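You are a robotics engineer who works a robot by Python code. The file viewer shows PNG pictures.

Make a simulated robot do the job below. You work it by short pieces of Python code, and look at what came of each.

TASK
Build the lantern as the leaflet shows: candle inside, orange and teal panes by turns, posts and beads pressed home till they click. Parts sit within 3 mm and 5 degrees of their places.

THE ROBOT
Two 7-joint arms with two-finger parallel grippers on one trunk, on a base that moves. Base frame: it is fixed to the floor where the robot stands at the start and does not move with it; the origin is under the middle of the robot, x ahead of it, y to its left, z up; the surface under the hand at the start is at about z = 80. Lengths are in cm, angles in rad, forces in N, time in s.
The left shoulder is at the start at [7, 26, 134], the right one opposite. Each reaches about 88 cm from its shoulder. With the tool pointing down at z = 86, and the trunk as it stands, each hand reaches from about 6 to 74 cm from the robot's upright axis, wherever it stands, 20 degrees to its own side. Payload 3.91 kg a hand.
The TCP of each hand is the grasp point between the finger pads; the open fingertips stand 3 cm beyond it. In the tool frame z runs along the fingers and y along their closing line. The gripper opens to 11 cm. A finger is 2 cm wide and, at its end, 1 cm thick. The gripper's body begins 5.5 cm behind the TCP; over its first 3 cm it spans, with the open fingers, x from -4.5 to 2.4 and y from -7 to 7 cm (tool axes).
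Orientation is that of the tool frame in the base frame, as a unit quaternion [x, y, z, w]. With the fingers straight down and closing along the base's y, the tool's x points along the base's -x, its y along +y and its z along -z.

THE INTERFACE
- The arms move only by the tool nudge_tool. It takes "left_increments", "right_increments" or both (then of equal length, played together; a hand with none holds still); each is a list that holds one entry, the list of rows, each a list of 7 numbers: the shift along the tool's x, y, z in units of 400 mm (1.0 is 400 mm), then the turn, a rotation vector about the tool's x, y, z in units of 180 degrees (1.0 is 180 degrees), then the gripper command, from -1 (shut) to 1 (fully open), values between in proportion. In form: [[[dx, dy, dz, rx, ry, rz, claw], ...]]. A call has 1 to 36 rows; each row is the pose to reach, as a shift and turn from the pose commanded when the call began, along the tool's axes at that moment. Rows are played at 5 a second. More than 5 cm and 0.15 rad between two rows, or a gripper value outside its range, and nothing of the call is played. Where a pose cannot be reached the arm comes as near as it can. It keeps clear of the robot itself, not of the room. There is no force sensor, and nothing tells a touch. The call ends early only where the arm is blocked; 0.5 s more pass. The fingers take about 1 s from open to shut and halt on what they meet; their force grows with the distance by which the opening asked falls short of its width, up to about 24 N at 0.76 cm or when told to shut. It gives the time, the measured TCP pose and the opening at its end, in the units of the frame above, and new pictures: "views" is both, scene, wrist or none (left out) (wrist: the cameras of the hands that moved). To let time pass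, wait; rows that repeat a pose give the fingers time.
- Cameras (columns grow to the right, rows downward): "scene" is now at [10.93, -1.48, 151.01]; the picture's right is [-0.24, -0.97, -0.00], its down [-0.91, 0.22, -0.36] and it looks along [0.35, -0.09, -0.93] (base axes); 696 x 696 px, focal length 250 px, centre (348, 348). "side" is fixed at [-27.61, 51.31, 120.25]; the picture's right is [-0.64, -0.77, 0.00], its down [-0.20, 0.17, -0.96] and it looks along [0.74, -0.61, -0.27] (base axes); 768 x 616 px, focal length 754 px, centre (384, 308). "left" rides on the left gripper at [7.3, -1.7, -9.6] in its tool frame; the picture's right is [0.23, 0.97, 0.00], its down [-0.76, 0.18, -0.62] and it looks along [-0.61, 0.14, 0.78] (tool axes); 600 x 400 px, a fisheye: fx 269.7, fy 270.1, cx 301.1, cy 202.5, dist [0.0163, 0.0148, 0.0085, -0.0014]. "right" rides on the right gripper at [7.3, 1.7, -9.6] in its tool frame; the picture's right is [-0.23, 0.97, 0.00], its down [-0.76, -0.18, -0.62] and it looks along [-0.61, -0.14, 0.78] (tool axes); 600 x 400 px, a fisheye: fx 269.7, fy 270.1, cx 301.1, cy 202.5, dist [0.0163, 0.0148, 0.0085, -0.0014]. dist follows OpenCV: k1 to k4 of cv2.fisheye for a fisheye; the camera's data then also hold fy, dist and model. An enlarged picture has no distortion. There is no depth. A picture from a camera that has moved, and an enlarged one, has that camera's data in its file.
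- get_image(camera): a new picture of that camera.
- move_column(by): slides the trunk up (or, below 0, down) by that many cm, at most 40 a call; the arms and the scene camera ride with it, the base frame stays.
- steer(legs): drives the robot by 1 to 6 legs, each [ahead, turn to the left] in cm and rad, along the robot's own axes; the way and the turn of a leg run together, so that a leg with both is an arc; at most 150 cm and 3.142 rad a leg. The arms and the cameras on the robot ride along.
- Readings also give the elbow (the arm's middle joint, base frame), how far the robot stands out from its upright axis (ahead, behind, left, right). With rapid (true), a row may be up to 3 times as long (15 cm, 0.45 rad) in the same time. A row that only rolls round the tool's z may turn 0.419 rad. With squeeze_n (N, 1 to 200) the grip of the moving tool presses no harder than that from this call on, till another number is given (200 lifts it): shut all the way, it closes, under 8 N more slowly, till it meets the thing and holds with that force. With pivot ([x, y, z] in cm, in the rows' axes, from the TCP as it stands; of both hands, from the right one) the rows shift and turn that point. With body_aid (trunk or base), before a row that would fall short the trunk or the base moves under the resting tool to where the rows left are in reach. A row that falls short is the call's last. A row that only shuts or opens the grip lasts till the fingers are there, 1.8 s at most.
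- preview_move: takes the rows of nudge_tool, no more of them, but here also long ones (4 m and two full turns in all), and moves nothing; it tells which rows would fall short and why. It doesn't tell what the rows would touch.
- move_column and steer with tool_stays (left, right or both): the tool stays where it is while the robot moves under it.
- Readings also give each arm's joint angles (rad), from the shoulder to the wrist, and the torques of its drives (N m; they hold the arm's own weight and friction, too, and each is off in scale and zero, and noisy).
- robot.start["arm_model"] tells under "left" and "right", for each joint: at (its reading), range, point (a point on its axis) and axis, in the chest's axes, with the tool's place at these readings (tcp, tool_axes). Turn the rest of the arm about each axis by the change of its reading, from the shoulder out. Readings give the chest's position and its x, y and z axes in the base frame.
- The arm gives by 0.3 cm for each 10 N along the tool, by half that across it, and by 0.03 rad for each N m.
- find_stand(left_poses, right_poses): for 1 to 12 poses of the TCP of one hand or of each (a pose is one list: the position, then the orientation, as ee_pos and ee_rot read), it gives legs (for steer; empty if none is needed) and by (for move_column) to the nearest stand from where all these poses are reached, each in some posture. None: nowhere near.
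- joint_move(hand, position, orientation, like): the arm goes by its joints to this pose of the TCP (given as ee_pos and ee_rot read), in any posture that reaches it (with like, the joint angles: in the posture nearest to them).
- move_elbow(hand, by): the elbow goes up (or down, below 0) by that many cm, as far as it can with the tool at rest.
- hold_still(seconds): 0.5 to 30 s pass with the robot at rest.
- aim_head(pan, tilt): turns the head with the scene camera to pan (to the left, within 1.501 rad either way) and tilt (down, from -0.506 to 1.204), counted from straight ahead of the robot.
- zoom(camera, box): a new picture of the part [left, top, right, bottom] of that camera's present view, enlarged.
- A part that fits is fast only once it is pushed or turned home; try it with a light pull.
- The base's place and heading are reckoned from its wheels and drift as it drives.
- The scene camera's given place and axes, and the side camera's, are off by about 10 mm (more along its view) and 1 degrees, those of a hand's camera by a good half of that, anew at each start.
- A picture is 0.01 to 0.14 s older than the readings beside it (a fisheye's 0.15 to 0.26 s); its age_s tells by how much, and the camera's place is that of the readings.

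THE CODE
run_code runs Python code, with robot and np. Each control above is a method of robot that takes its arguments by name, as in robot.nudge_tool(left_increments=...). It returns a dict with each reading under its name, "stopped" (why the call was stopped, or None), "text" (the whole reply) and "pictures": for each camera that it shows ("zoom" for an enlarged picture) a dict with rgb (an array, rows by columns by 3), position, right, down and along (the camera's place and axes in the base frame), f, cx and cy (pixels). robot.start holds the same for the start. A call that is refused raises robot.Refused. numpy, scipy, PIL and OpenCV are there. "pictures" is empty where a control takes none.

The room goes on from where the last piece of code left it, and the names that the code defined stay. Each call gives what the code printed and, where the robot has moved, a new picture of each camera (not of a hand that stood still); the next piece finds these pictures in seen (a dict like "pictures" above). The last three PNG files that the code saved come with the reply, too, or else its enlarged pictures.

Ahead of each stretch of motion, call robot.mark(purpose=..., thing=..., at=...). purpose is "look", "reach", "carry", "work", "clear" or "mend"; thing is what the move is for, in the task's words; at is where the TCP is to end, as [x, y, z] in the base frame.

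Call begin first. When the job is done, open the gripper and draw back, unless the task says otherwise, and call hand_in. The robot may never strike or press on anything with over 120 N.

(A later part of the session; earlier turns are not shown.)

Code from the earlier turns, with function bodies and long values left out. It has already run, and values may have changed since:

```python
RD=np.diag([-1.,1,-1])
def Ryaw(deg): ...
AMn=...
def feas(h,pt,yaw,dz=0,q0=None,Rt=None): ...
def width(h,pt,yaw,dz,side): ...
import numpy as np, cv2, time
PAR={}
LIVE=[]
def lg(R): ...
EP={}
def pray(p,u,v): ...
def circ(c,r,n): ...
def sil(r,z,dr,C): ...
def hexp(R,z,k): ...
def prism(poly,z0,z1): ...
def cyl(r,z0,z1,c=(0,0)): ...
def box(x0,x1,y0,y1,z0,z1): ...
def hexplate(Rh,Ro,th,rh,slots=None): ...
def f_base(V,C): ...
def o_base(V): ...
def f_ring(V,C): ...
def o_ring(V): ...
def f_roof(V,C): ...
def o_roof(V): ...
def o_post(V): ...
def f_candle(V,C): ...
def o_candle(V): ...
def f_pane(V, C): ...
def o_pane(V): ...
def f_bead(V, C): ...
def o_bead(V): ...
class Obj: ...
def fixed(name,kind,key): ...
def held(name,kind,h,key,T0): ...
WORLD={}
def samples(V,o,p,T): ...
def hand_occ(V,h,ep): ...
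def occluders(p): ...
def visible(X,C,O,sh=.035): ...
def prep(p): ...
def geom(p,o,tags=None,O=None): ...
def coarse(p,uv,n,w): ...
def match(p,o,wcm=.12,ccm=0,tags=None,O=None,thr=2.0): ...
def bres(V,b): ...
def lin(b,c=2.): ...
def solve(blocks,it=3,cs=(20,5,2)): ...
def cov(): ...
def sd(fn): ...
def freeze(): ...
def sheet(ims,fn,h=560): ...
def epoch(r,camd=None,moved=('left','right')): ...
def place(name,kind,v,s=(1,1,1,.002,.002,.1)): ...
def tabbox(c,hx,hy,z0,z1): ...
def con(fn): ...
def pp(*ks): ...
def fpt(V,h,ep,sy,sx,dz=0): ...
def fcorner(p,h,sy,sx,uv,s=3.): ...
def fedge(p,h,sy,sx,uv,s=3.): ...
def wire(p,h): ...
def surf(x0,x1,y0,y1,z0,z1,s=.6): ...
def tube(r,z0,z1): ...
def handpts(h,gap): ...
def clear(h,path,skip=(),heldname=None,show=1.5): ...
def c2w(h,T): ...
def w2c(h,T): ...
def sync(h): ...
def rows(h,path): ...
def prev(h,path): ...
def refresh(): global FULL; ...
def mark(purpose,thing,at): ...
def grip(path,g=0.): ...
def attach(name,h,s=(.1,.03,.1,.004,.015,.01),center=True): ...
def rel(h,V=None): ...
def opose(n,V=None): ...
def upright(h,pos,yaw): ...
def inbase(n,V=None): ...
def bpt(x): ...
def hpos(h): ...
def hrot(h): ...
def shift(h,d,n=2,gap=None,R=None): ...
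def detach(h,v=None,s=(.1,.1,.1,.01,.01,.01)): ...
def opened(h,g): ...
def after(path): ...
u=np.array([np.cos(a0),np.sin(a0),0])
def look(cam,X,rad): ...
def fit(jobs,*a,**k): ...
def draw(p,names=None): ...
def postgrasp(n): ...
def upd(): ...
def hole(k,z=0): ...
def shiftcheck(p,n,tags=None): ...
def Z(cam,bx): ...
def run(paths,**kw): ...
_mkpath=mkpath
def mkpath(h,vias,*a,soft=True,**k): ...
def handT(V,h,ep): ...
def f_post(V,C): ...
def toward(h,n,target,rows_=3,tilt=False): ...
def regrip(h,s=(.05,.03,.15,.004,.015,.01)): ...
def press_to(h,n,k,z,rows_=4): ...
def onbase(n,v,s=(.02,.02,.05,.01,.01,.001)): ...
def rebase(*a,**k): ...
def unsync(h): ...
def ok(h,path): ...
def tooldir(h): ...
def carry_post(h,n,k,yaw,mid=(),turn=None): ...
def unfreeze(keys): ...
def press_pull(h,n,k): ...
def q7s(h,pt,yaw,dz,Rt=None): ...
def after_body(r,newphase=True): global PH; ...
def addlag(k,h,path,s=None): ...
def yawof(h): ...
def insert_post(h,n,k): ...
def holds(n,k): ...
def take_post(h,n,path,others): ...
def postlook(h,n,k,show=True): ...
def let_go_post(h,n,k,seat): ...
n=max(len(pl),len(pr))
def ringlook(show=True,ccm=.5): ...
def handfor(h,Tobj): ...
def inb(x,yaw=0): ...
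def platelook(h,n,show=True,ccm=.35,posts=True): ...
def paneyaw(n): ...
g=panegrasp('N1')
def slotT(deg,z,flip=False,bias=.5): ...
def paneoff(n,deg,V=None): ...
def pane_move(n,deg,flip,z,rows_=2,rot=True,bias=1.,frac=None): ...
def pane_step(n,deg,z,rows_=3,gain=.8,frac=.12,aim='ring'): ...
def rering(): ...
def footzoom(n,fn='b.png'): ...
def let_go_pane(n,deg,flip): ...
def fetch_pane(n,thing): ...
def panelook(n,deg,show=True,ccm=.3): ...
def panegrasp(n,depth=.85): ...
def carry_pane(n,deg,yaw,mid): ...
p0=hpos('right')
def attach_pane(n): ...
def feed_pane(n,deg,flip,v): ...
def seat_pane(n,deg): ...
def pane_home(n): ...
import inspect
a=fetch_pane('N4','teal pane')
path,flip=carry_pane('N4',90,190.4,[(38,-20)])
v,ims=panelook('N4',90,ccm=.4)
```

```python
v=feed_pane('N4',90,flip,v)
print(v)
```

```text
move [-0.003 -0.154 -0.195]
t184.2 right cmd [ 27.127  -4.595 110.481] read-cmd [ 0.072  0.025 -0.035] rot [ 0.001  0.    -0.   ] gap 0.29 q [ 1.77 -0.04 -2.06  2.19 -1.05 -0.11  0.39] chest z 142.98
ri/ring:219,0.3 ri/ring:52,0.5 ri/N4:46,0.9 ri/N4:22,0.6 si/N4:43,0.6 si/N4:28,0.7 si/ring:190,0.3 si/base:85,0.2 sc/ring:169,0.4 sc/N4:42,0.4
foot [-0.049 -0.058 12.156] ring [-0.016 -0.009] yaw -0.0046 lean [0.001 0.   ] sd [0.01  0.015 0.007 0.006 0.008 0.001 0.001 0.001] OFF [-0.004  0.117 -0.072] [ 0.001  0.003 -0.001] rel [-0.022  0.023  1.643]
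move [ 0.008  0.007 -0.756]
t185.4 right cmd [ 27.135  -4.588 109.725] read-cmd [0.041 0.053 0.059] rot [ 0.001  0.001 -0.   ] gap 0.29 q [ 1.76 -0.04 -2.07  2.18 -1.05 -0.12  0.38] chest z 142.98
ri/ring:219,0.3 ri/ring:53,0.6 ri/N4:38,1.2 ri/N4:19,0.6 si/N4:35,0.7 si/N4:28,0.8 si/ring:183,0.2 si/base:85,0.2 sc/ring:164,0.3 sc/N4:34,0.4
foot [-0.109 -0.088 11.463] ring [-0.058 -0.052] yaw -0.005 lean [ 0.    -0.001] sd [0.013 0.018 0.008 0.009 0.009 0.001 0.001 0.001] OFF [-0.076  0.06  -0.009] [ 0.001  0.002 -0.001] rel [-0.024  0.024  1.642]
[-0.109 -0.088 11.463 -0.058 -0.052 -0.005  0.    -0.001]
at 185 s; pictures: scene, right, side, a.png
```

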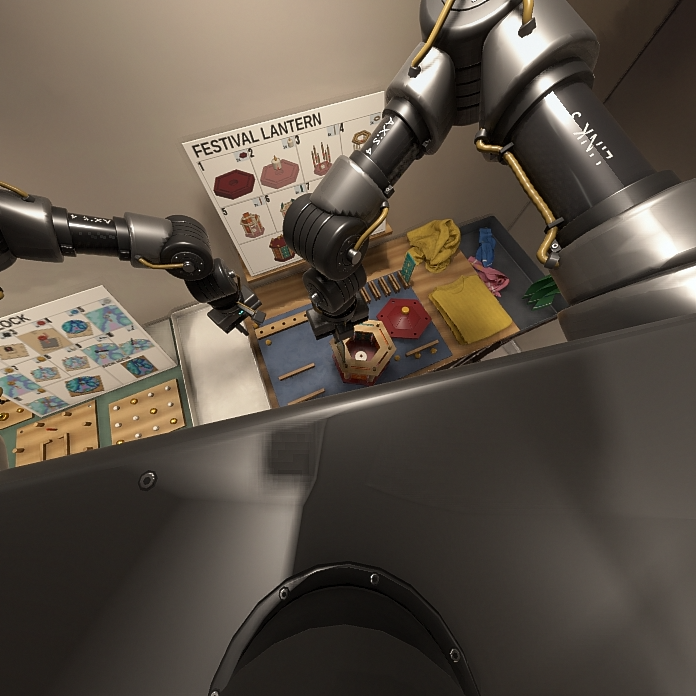

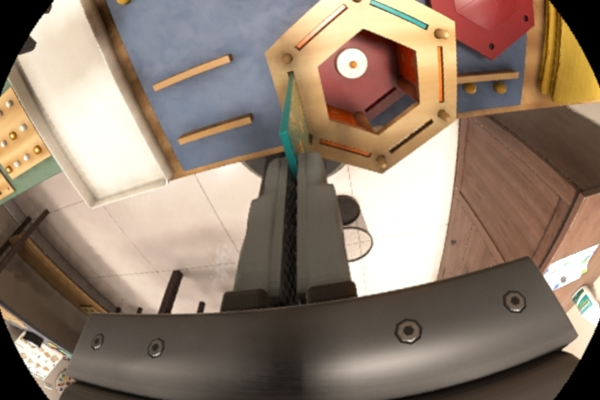

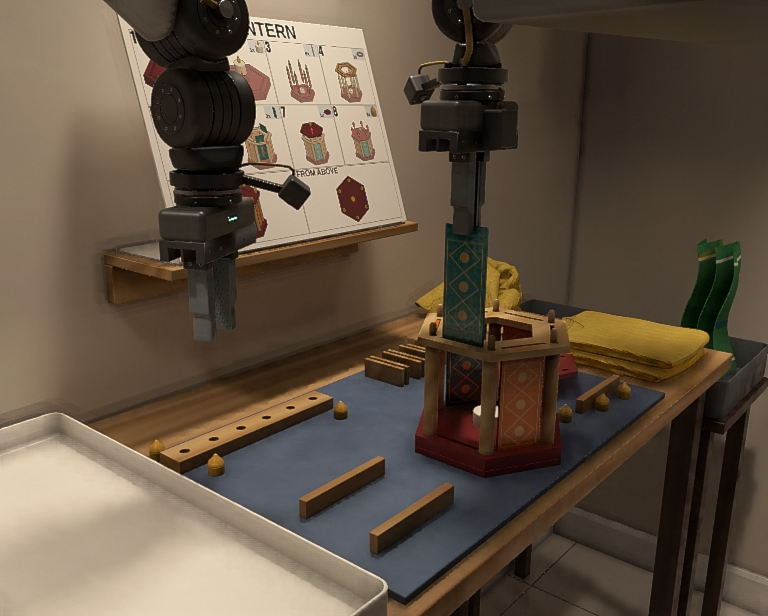

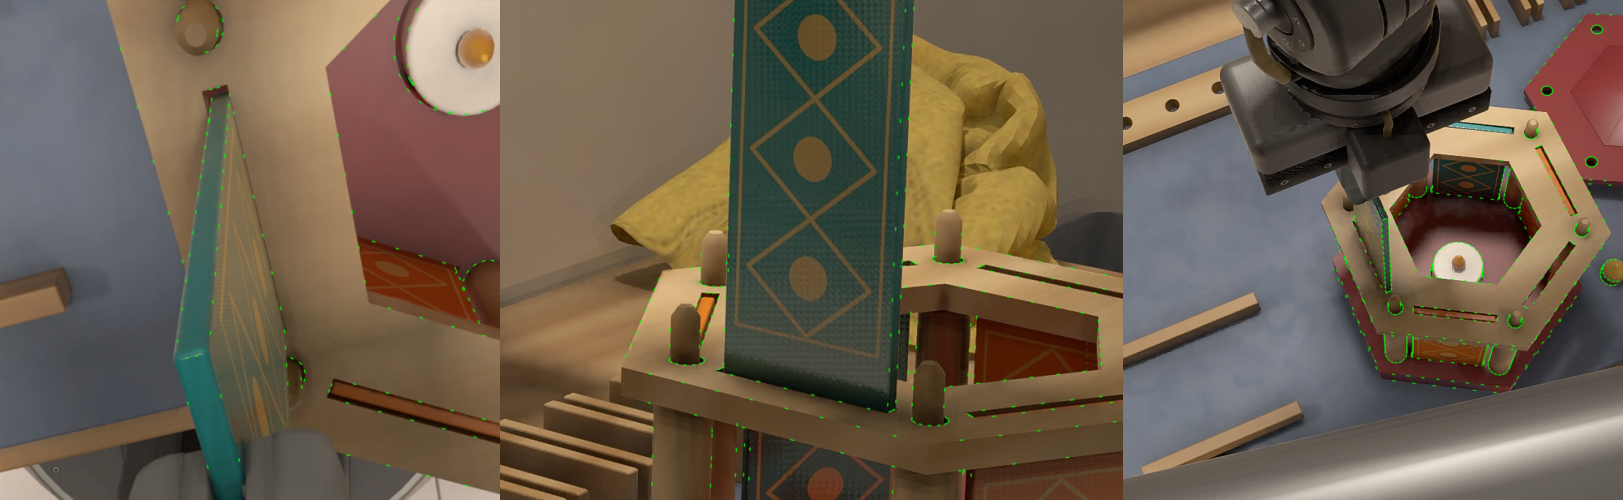

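```python
v=seat_pane('N4',90)
print(v)
```

```text
move [  0.061   0.068 -11.013]
t187.2 right cmd [27.196 -4.52  98.712] read-cmd [-0.147  0.054 -0.187] rot [0.001 0.001 0.001] gap 0.29 q [ 1.5  -0.07 -2.23  1.96 -0.97 -0.3   0.21] chest z 142.97
ri/ring:202,0.4 ri/ring:39,0.5 ri/N4:10,0.4 si/N4:41,0.6 si/N4:28,0.9 si/ring:188,0.3 si/base:71,0.2 sc/ring:153,0.3 sc/N4:6,0.8
foot [-0.135  0.07   0.32 ] ring [-0.092  0.051] yaw -0.0001 lean [ 0.001 -0.001] sd [0.015 0.021 0.01  0.01  0.012 0.002 0.001 0.001] OFF [-0.175  0.151 -0.159] [ 0.002 -0.     0.001] rel [-0.027  0.033  1.623]
tip gap 0.6897691596583577 to -0.3299810791797429
move [ 0.08  -0.024 -0.65 ]
t188.1 right cmd [27.277 -4.544 98.063] read-cmd [-0.08   0.13  -0.059] rot [ 0.001  0.002 -0.   ] gap 0.29 q [ 1.49 -0.07 -2.24  1.94 -0.97 -0.3   0.19] chest z 142.97
ri/ring:200,0.4 ri/ring:42,0.4 ri/N4:8,0.3 si/N4:33,0.9 si/N4:25,1.0 si/ring:186,0.3 si/base:65,0.2 sc/ring:154,0.3 sc/N4:4,0.5
foot [-0.019  0.034 -0.241] ring [ 0.075 -0.033] yaw 0.0005 lean [ 0.005 -0.004] sd [0.025 0.037 0.01  0.01  0.013 0.002 0.002 0.002] OFF [-0.121  0.116 -0.008] [ 0.003  0.002 -0.   ] rel [0.018 0.027 1.683]
[-0.019  0.034 -0.241  0.075 -0.033  0.     0.005 -0.004]
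at 188 s; pictures: scene, right, side, b.png
```

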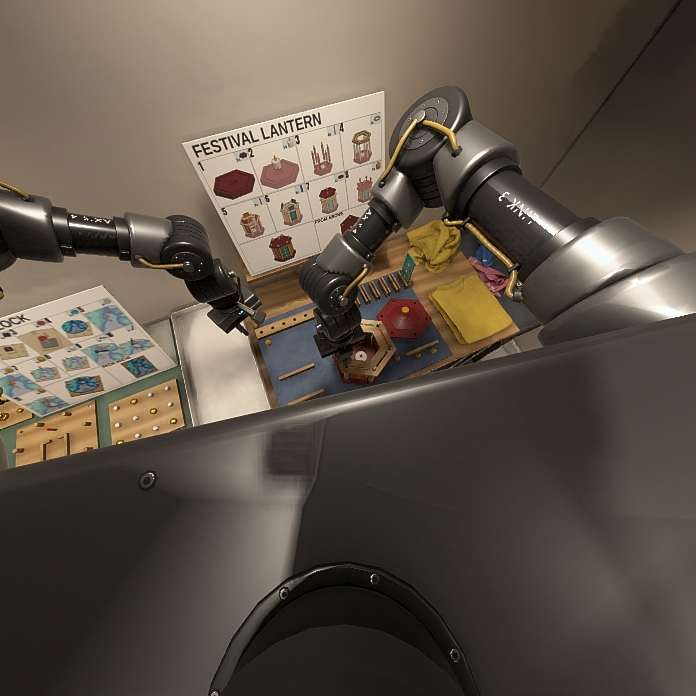

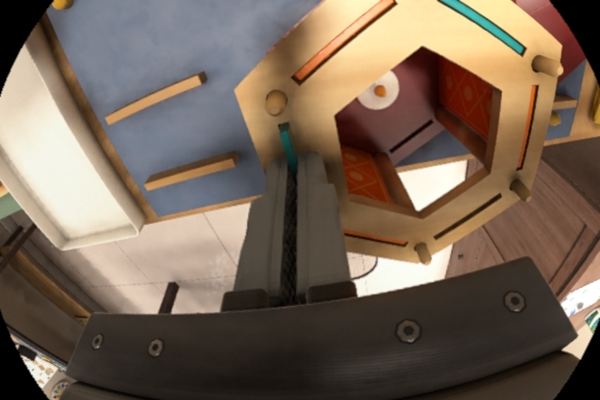

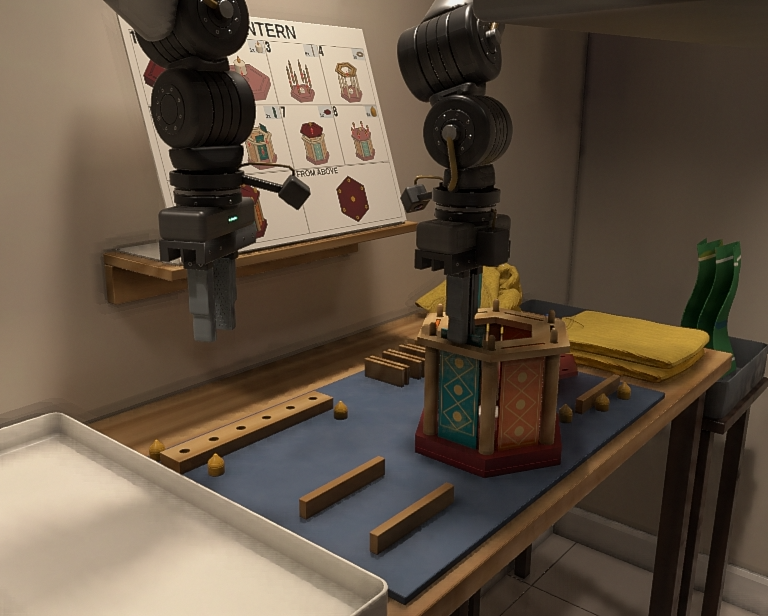

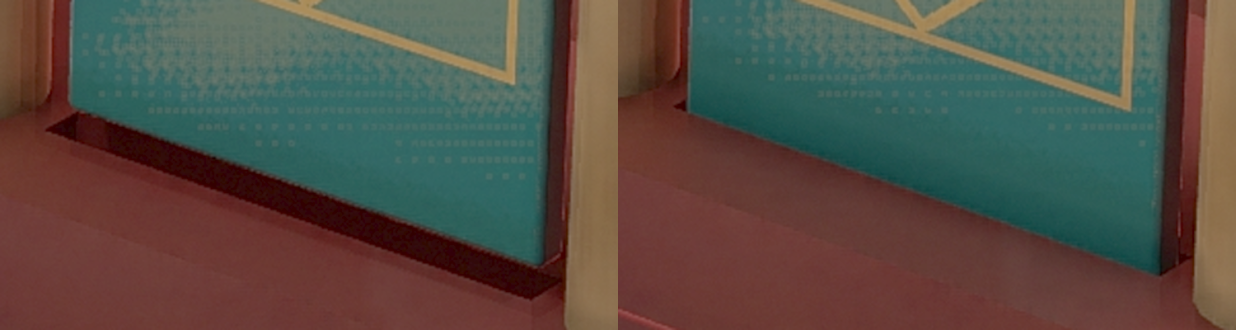

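```python
let_go_pane('N4',90,flip)
```

```text
t188.9 right cmd [27.277 -4.544 98.063] read-cmd [-0.066  0.139 -0.088] rot [ 0.001  0.002 -0.   ] gap 2.2 q [ 1.49 -0.07 -2.24  1.94 -0.97 -0.3   0.19] chest z 142.97
at 189 s; pictures: scene, right, side, a.png
```

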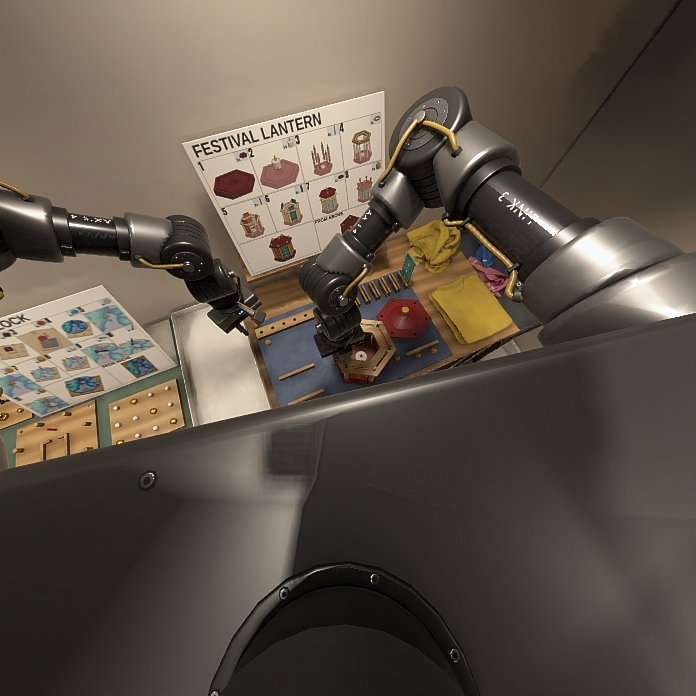

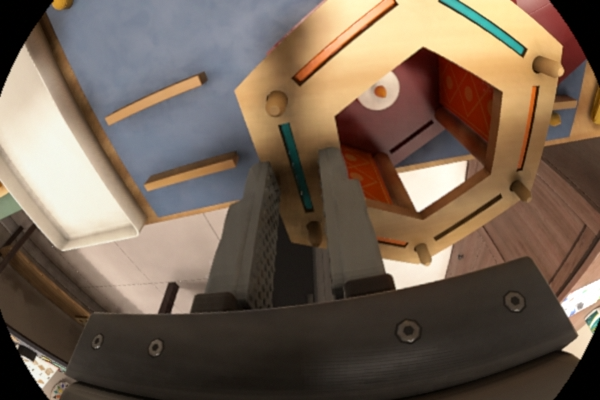

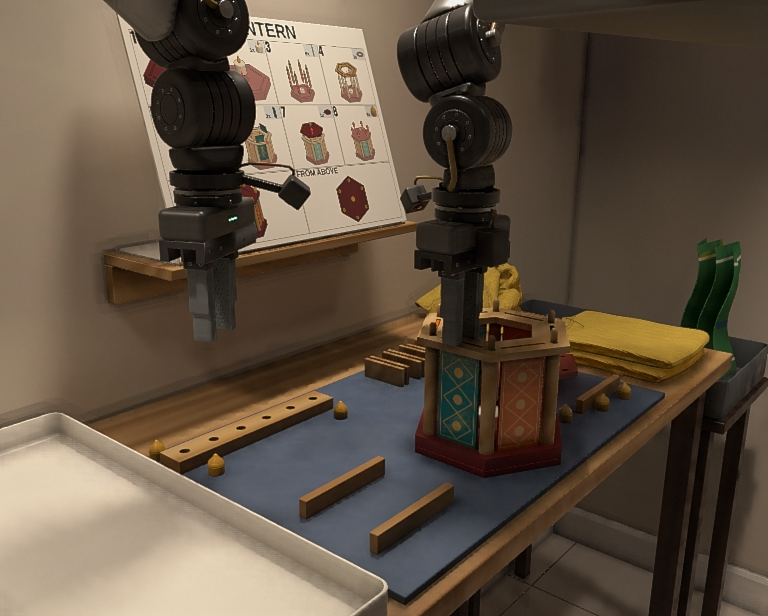

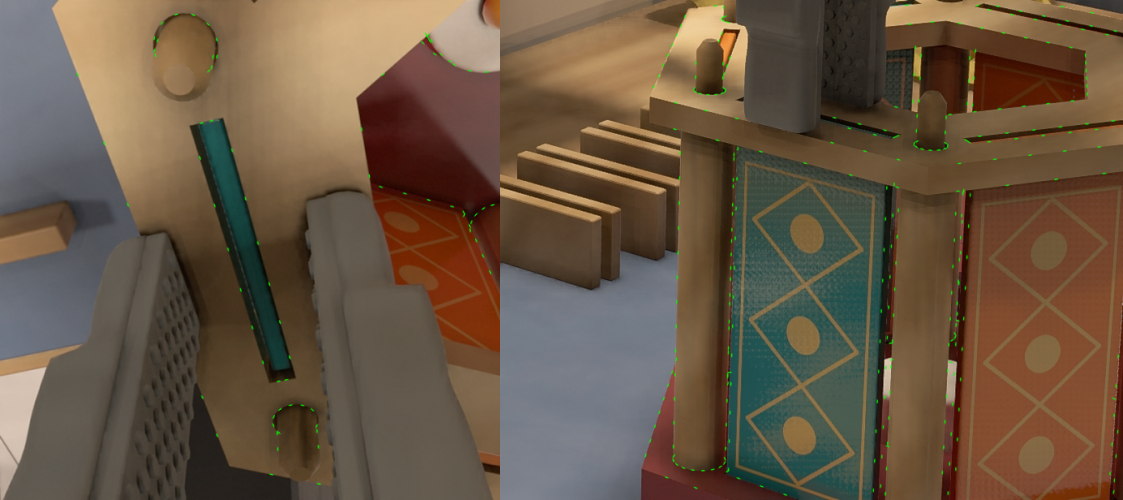

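```python
a=fetch_pane('N6','teal pane')
sheet([draw(a)],'a.png',500)
def carry_last(n,deg,yaw):
    flip=abs(((np.degrees(PAR[WORLD['base'].key][5])+deg-90-yaw)+180)%360-180)>90
    unsync('right');R1,p1=handfor('right',slotT(deg,12.35,flip));p0=hpos('right');c0=bpt([0,0,0]);rad=np.r_[(c0-p1)[:2],0];rad/=np.linalg.norm(rad)
    path=mkpath('right',[p0+[0,0,6],p0-6.5*u+[0,0,12.5],[38,-21,p1[2]+1.9],p1+7.0*rad+[1,-1,1.7],p1+2.5*rad+[0,0,.35],p1],R1,blend=2.,v=3.,w=.145,rs=(.15,.8),turn=1)
    k=next(i for i,x in enumerate(path) if x[0][2]>path[0][0][2]+3.2);c=clear('right',path[k:],heldname=n)
    print(len(path),p1,c,clear('right',path[:k],skip=[n]));return path,flip
path,flip=carry_last('N6',210,130.4)
for x in path[-10:]: print(x[0])
print(prev('right',path))
```

```text
33 {'N6': 0.61, 'ring': 1.4, 'N4': 1.46}
Traceback (most recent call last):
  File "code98", line 1, in <module>
    a=fetch_pane('N6','teal pane')
  File "code72", line 5, in fetch_pane
    c=clear('right',path[1:]);print(len(path),c);assert min(c.values())>.1;ok('right',path)
                                                                           ~~^^^^^^^^^^^^^^
  File "code37", line 12, in ok
    if not t.startswith('every'): raise RuntimeError(t)
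                                  ^^^^^^^^^^^^^^^^^^^^^
RuntimeError: right hand would fall short: row 26, 27, 28, 29, 30, 31, 32, 33 (row 26: joint 3, 7 at its end ; short by 0.3 cm and 0.873 rad; another posture of the arm reaches the last pose; )
at 189 s; pictures: scene, side
```

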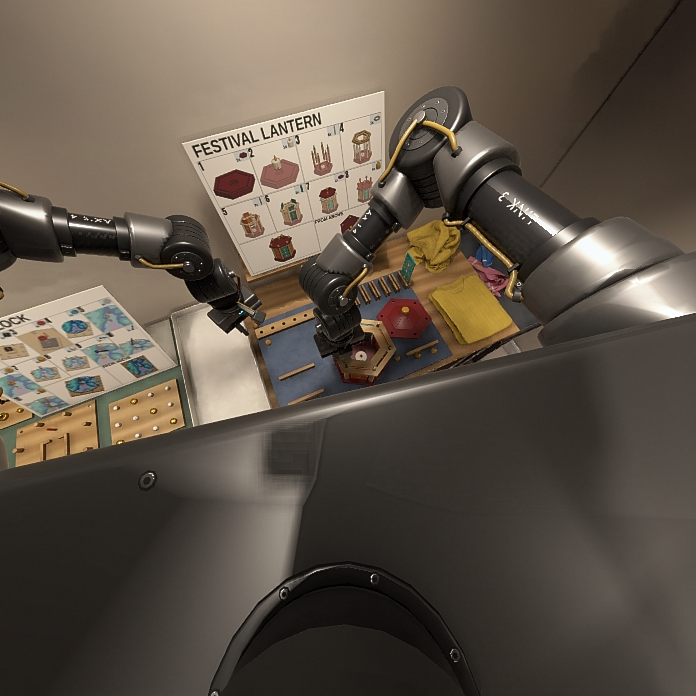

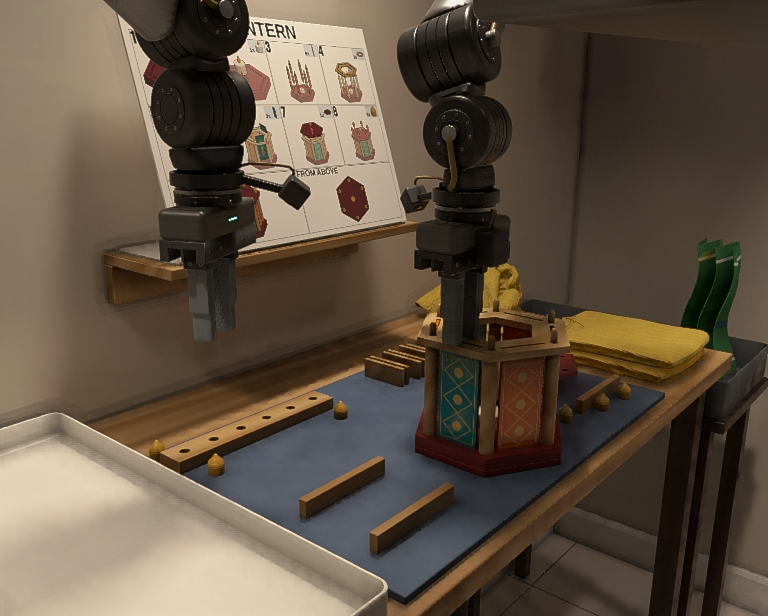

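```python
n='N6';g=panegrasp(n);p0=hpos('right');print(g,paneyaw(n),yawof(hrot('right')) if True else '')
for tn in (-1,1):
    path=mkpath('right',[p0+[0,0,3.8],[g[0]-7,g[1]-1,p0[2]+3.8],g+[0,0,4],g],Ryaw(paneyaw(n)),None,blend=2.5,v=3.,w=.145,rs=(.07,.84),turn=tn)
    print(tn,[round(float(yawof(x[1])),0) for x in path])
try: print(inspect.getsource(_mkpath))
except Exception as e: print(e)
```

```text
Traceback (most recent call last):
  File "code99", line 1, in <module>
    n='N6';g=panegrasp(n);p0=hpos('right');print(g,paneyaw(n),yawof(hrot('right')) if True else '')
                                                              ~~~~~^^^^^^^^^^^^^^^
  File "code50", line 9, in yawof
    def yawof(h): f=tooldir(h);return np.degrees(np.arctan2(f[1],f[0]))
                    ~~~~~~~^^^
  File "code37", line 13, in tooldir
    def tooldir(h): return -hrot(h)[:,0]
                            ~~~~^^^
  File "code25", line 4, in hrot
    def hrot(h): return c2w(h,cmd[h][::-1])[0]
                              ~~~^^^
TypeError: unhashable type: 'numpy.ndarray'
at 189 s; pictures: none, as the robot has not moved
```

```python
yw=lambda R: np.degrees(np.arctan2(-R[1,0],-R[0,0]))
n='N6';g=panegrasp(n);p0=hpos('right');print(g,paneyaw(n),yawof('right'))
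for tn in (-1,1):
    path=mkpath('right',[p0+[0,0,3.8],[g[0]-7,g[1]-1,p0[2]+3.8],g+[0,0,4],g],Ryaw(paneyaw(n)),None,blend=2.5,v=3.,w=.145,rs=(.07,.84),turn=tn)
    print(tn,[int(round(float(yw(x[1])))) for x in path])
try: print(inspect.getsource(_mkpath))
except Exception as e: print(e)
```

```text
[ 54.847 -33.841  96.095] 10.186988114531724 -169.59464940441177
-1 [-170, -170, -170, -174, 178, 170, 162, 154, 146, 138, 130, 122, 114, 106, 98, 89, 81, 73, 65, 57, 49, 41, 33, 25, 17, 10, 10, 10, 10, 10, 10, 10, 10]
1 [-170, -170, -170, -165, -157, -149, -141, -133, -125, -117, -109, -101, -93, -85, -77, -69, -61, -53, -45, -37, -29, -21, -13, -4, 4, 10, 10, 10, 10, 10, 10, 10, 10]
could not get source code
at 189 s; pictures: none, as the robot has not moved
```

```python
path=mkpath('right',[p0+[0,0,3.8],[g[0]-7,g[1]-1,p0[2]+3.8],g+[0,0,4],g],Ryaw(paneyaw(n)),None,blend=2.5,v=3.,w=.145,rs=(.07,.84),turn=-1)
print(AMn['right']['rng'].T)
for i in range(0,33,3):
    x=path[i];res=feas('right',x[0]+[7,0,0],yw(x[1]),9.0)
    out=[]
    for c in res:
        W=np.array([w for w,el in c if w[2]<0 and w[1]<1.4])
        if len(W): out.append([W[0].round(2).tolist(),W[len(W)//2].round(2).tolist(),W[-1].round(2).tolist()])
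    print(i+1,x[0],int(yw(x[1])),out)
```

```text
[[-1.152 -0.401 -2.566  0.035 -1.466 -2.007 -3.002]
 [ 2.967  2.566  2.566  2.513  1.466  2.007  3.002]]
1 [27.277 -4.544 98.372] -169 [[[1.68, -0.26, -2.54, 1.98, -0.59, -0.23, 0.3], [1.47, -0.04, -2.2, 1.95, -1.01, -0.31, 0.18], [1.21, 0.08, -1.83, 1.91, -1.42, -0.43, 0.09]]]
4 [ 28.059  -5.695 101.739] -173 [[[1.8, -0.26, -2.56, 2.05, -0.52, -0.2, 0.4], [1.56, -0.01, -2.18, 2.03, -1.01, -0.26, 0.29], [1.3, 0.11, -1.82, 2.0, -1.43, -0.36, 0.22]]]
7 [ 30.951  -9.946 101.863] 162 [[[1.78, -0.08, -2.55, 2.05, -0.58, -0.19, 0.66], [1.54, 0.15, -2.14, 2.02, -1.05, -0.26, 0.55], [1.28, 0.25, -1.75, 1.99, -1.45, -0.36, 0.49]]]
10 [ 33.848 -14.204 101.863] 137 [[[1.76, 0.08, -2.53, 2.01, -0.62, -0.17, 0.91], [1.53, 0.3, -2.1, 1.99, -1.08, -0.25, 0.8], [1.26, 0.38, -1.69, 1.95, -1.46, -0.35, 0.73]]]
13 [ 36.745 -18.463 101.863] 113 [[[1.77, 0.2, -2.55, 1.96, -0.62, -0.12, 1.18], [1.54, 0.41, -2.11, 1.93, -1.06, -0.21, 1.06], [1.24, 0.49, -1.62, 1.89, -1.46, -0.34, 0.97]]]
16 [ 39.641 -22.722 101.863] 89 [[[1.75, 0.34, -2.52, 1.88, -0.67, -0.07, 1.43], [1.51, 0.52, -2.05, 1.84, -1.09, -0.18, 1.29], [1.22, 0.58, -1.55, 1.79, -1.46, -0.32, 1.2]]]
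19 [ 42.538 -26.98  101.863] 65 [[[1.75, 0.43, -2.52, 1.77, -0.68, 0.0, 1.7], [1.52, 0.6, -2.04, 1.73, -1.08, -0.12, 1.54], [1.23, 0.65, -1.52, 1.67, -1.43, -0.29, 1.43]]]
22 [ 45.435 -31.239 101.863] 41 [[[1.75, 0.47, -2.56, 1.65, -0.66, 0.1, 1.99], [1.51, 0.65, -2.02, 1.59, -1.09, -0.06, 1.79], [1.2, 0.69, -1.44, 1.51, -1.45, -0.28, 1.65]]]
25 [ 49.125 -34.518 101.524] 16 [[[1.71, 0.49, -2.53, 1.46, -0.69, 0.21, 2.28], [1.46, 0.65, -1.93, 1.37, -1.13, -0.01, 2.02], [1.18, 0.66, -1.35, 1.27, -1.45, -0.28, 1.84]]]
28 [ 53.977 -33.976 100.015] 10 [[[1.62, 0.39, -2.52, 1.18, -0.69, 0.35, 2.33], [1.4, 0.51, -1.89, 1.03, -1.15, 0.07, 1.96], [1.16, 0.5, -1.2, 0.87, -1.45, -0.38, 1.68]]]
31 [ 54.888 -33.846  96.346] 10 [[[1.51, 0.34, -2.53, 1.02, -0.65, 0.39, 2.3], [1.19, 0.43, -1.46, 0.73, -1.28, -0.19, 1.64], [0.93, 0.33, -0.37, 0.61, -1.4, -1.07, 1.17]]]
at 189 s; pictures: none, as the robot has not moved
```

```python
def fetch_pane2(n,thing,yaw):
    g=panegrasp(n);p0=hpos('right')
    path=mkpath('right',[p0+[0,0,3.8],[g[0]-7,g[1]-1,p0[2]+3.8],g+[0,0,4],g],Ryaw(yaw),None,blend=2.5,v=3.,w=.145,rs=(.07,.84),turn=-1)
    c=clear('right',path[1:]);print(len(path),c);assert min(c.values())>.1;ok('right',path)
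    mark('reach',thing,g)
    run({'right':grip(path)})
    attach_pane(n)
    a=look('right',opose(n)[1]+[0,-1,-4],7);fit([(a,n)]);print('in hand',rel('right')[1],lg(RD@rel('right')[0]),'gap',EP[max(EP)]['right']['gap']);LIVE[:]=[];attach_pane(n);return a
a=fetch_pane2('N6','teal pane',10.7)
sheet([draw(a)],'a.png',500)
def carry_last(n,deg,yaw):
    flip=abs(((np.degrees(PAR[WORLD['base'].key][5])+deg-90-yaw)+180)%360-180)>90
    unsync('right');R1,p1=handfor('right',slotT(deg,12.35,flip));p0=hpos('right');c0=bpt([0,0,0]);rad=np.r_[(c0-p1)[:2],0];rad/=np.linalg.norm(rad)
    path=mkpath('right',[p0+[0,0,6],p0-6.5*u+[0,0,12.5],[38,-21,p1[2]+1.9],p1+7.0*rad+[1,-1,1.7],p1+2.5*rad+[0,0,.35],p1],R1,blend=2.,v=3.,w=.145,rs=(.15,.8),turn=1)
    k=next(i for i,x in enumerate(path) if x[0][2]>path[0][0][2]+3.2);c=clear('right',path[k:],heldname=n)
    print(len(path),p1,c,clear('right',path[:k],skip=[n]));return path,flip
path,flip=carry_last('N6',210,130.4)
for x in path[-10:]: print(x[0],int(yw(x[1])))
print(prev('right',path))
```

```text
33 {'N6': 0.6, 'ring': 1.4, 'N4': 1.46}
t196.1 right cmd [ 54.888 -33.846  96.082] read-cmd [ 0.151  0.128 -0.234] rot [ 0.002 -0.     0.003] gap 0.3 q [ 1.37  0.41 -2.06  0.89 -1.    0.2   1.96] chest z 142.77
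ri/N6:25,0.9
in hand [ 0.238 -0.027  1.417] [-0.007  0.004  0.004] gap 0.3
27 [ 23.145 -14.979 110.372] {'*ring': 0.54, '*P6': 0.81, '*P5': 0.84, '*P4': 1.04, '*N5': 1.39, '*N1': 1.39} {}
[ 34.731 -17.3   112.18 ] 115
[ 33.222 -15.611 112.143] 123
[ 31.713 -13.922 112.107] 130
[ 30.066 -12.397 112.01 ] 130
[ 27.924 -12.352 111.533] 130
[ 25.902 -13.183 110.944] 130
[ 24.326 -14.093 110.564] 130
[ 23.461 -14.767 110.408] 130
[ 23.203 -14.97  110.362] 130
[ 23.186 -14.983 110.359] 130
every row is in reach
at 196 s; pictures: scene, right, side, a.png
```

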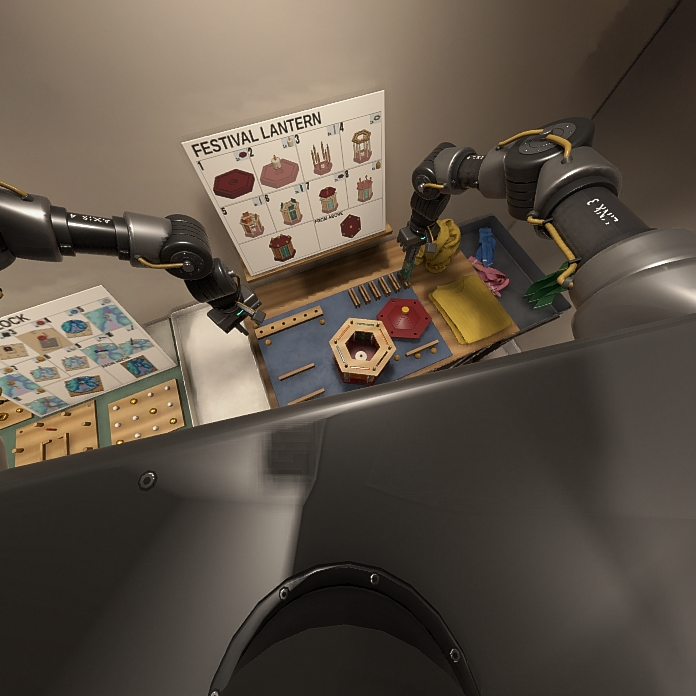

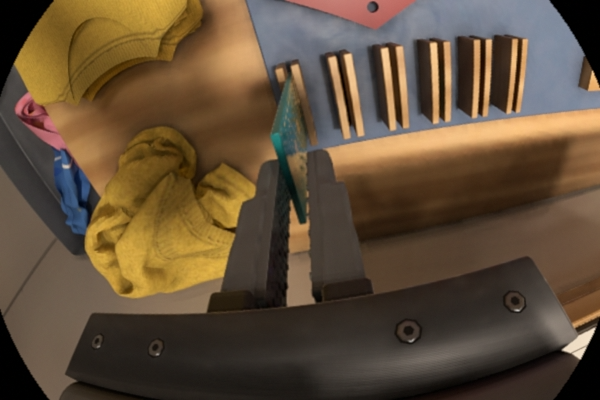

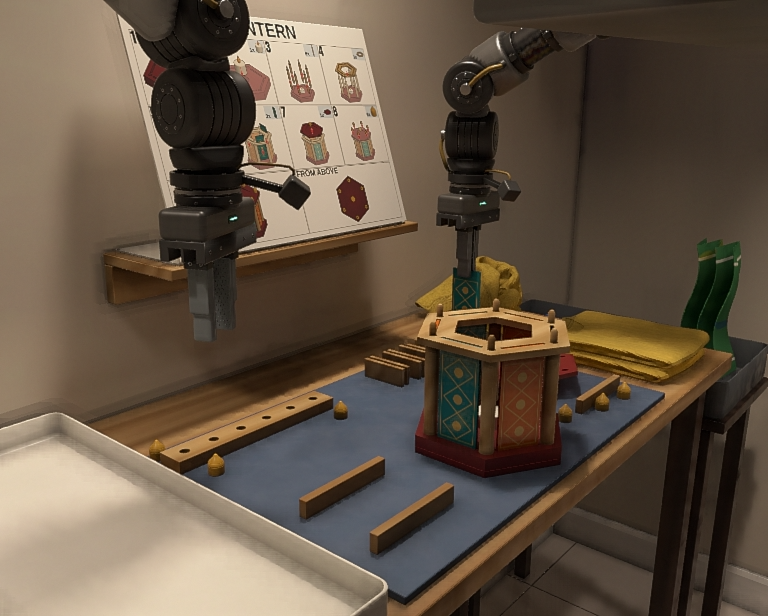

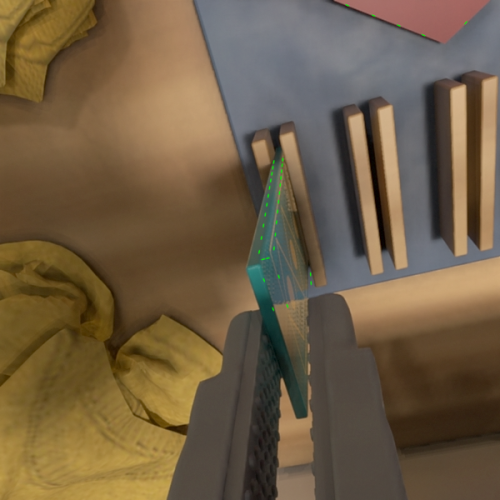

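```python
refresh();t=opose('N6')[1]
c=look('side',t-[0,0,0],5);a=look('right',t+[0,-1,-4],7);s1=look('scene',t-[0,0,3],8)
print(EP[max(EP)]['right']['gap'], [ (k,p.get('age_s')) for k,p in seen.items()])
sheet([draw(c),draw(a),draw(s1)],'a.png',500)
```

```text
0.3 [('scene', 0.112), ('right', 0.25), ('left', 0.211), ('side', 0.11)]
at 196 s; pictures: a.png
```

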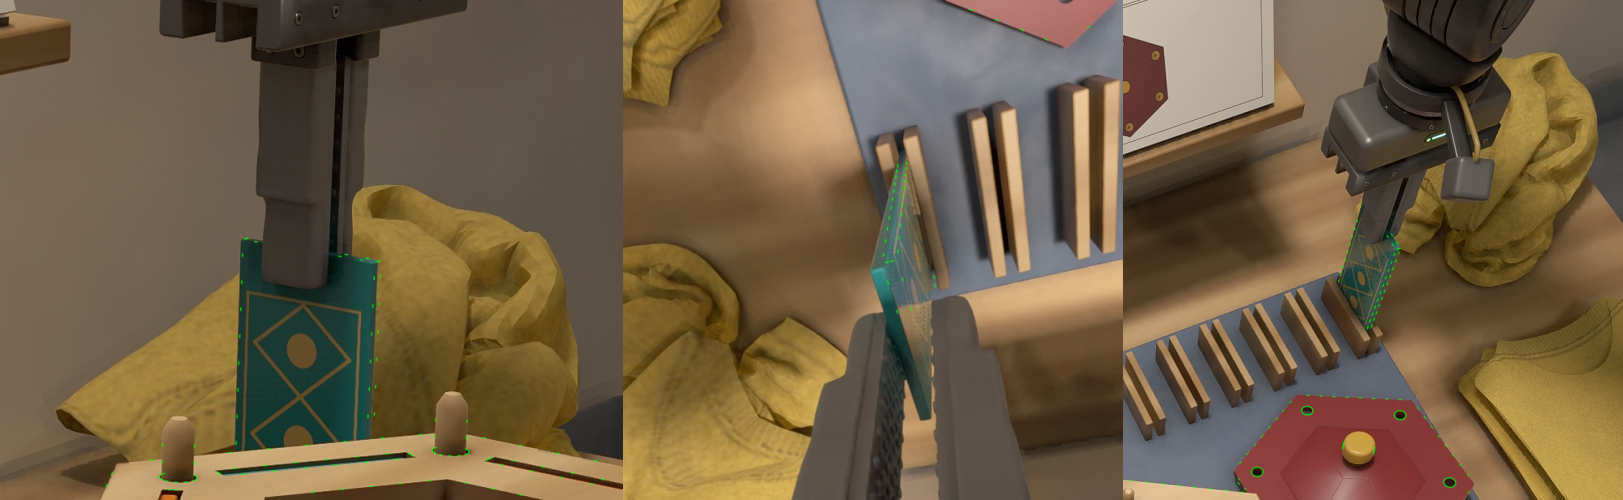

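```python
mark('carry','teal pane',[23.2,-15.0,98.1])
run({'right':path});rering();regrip('right',(.15,.03,.15,.006,.01,.004))
v,ims=panelook('N6',210,ccm=.4)
```

```text
t201.8 right cmd [ 23.186 -14.983 110.359] read-cmd [-0.053  0.143 -0.086] rot [ 0.    -0.    -0.001] gap 0.3 q [ 1.7   0.2  -2.07  2.5  -1.18 -0.3   1.51] chest z 142.88
ri/ring:211,0.3 ri/ring:50,0.4 ri/N6:46,0.8 ri/N6:23,0.6 si/N6:39,0.7 si/N6:24,0.6 si/ring:220,0.3 si/base:63,0.2 sc/ring:165,0.3 sc/N6:41,0.9
foot [ 0.302 -0.056 12.296] ring [ 0.265 -0.075] yaw -0.0024 lean [-0.001  0.003] sd [0.024 0.006 0.013 0.013 0.006 0.001 0.001 0.001] OFF [-0.11   0.188 -0.198] [ 0.    -0.    -0.001] rel [0.143 0.066 1.258]
at 202 s; pictures: scene, right, side, a.png
```

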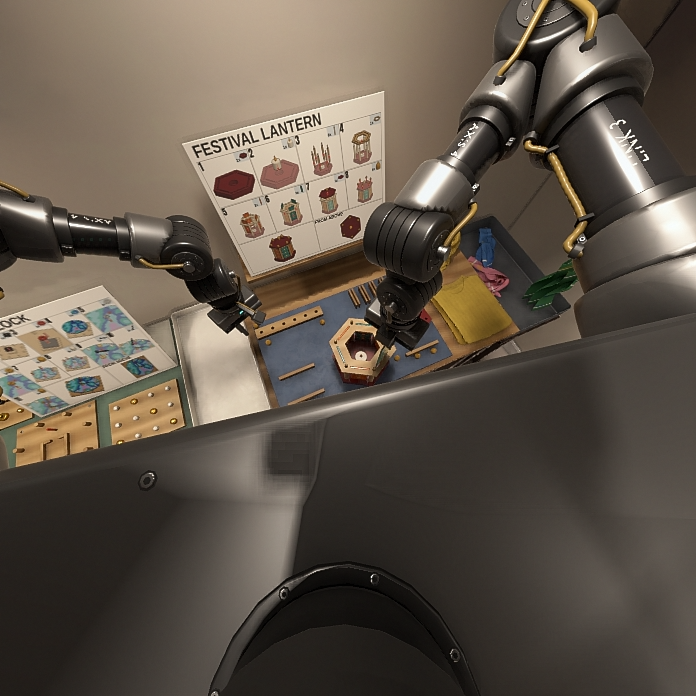

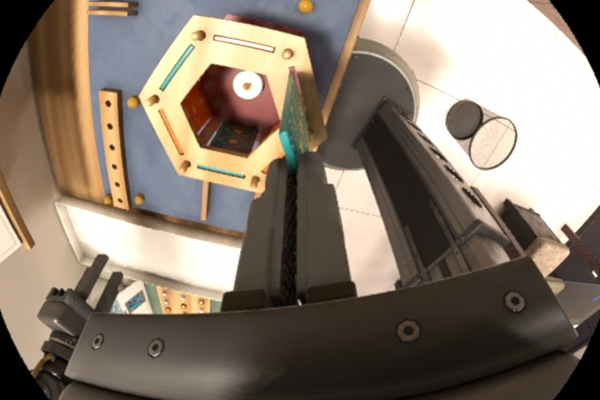

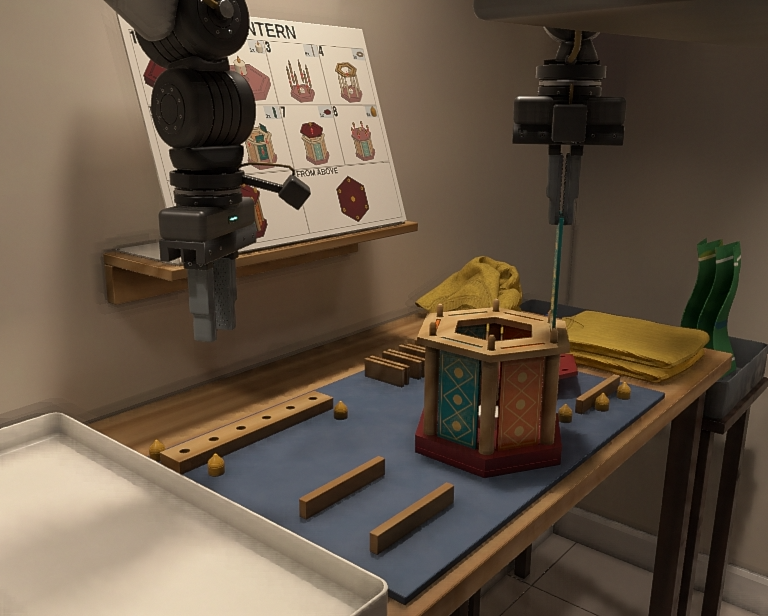

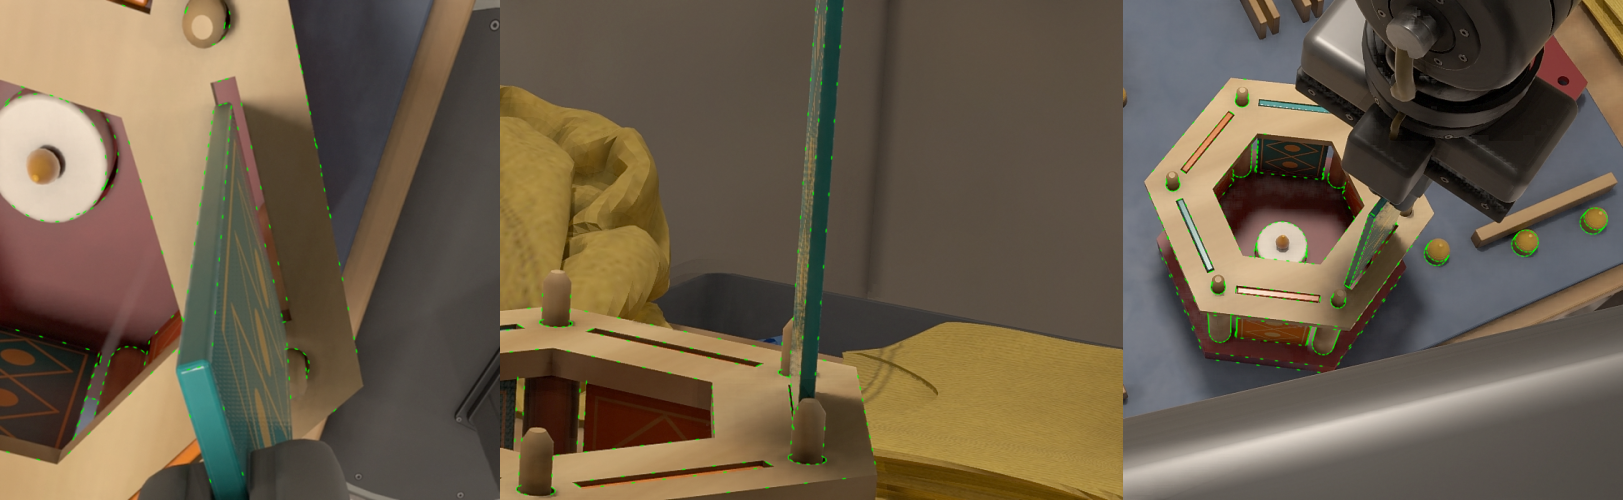

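```python
v=feed_pane('N6',210,flip,v)
print(v, PAR['dpane'], PAR['fing'])
```

```text
move [ 0.086 -0.188 -0.146]
t202.5 right cmd [ 23.272 -15.171 110.213] read-cmd [-0.117  0.129 -0.124] rot [-0.002  0.001 -0.001] gap 0.3 q [ 1.69  0.21 -2.07  2.5  -1.18 -0.3   1.5 ] chest z 142.88
ri/ring:209,0.4 ri/ring:48,0.4 ri/N6:46,0.8 ri/N6:23,0.5 si/N6:37,0.5 si/N6:23,0.6 si/ring:220,0.3 si/base:63,0.2 sc/ring:166,0.3 sc/N6:42,0.7
foot [ 0.142 -0.01  12.251] ring [ 0.111 -0.028] yaw -0.0014 lean [0.001 0.001] sd [0.022 0.005 0.01  0.014 0.005 0.001 0.001 0.001] OFF [-0.123  0.234 -0.047] [-0.001 -0.    -0.   ] rel [0.122 0.058 1.307]
move [ 0.028 -0.056 -0.101]
t203.2 right cmd [ 23.3   -15.228 110.112] read-cmd [ 0.041  0.181 -0.137] rot [-0.001  0.    -0.002] gap 0.3 q [ 1.69  0.21 -2.08  2.5  -1.18 -0.3   1.49] chest z 142.88
ri/ring:210,0.6 ri/ring:51,1.2 ri/N6:46,0.8 ri/N6:22,0.6 si/N6:37,1.7 si/N6:25,0.8 si/ring:220,0.4 si/base:63,0.3 sc/ring:166,0.4 sc/N6:42,0.8
foot [-0.011  0.02  12.113] ring [-0.03   0.005] yaw -0.0023 lean [ 0.003 -0.005] sd [0.018 0.005 0.011 0.009 0.004 0.001 0.001 0.001] OFF [-0.017  0.214 -0.049] [-0.006  0.004 -0.001] rel [0.108 0.051 1.343]
move [-0.008  0.014 -0.713]
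t204.3 right cmd [ 23.292 -15.213 109.399] read-cmd [-0.13   0.119 -0.015] rot [-0.002  0.001 -0.001] gap 0.3 q [ 1.68  0.2  -2.1   2.48 -1.16 -0.33  1.48] chest z 143.09
ri/ring:205,0.3 ri/ring:53,0.4 ri/N6:38,1.1 ri/N6:19,0.8 si/N6:32,0.6 si/N6:24,0.8 si/ring:220,0.3 si/base:63,0.2 sc/ring:166,0.3 sc/N6:33,1.0
foot [-0.01   0.079 11.371] ring [-0.038  0.062] yaw -0.0025 lean [ 0.003 -0.001] sd [0.023 0.006 0.015 0.012 0.006 0.001 0.001 0.001] OFF [-0.094  0.122 -0.075] [-0.003  0.001 -0.001] rel [0.108 0.051 1.344]
[-0.01   0.079 11.371 -0.038  0.062 -0.003  0.003 -0.001] [ 2.572  0.189 13.078] [2.52  0.974 0.103]
at 204 s; pictures: scene, right, side, a.png
```

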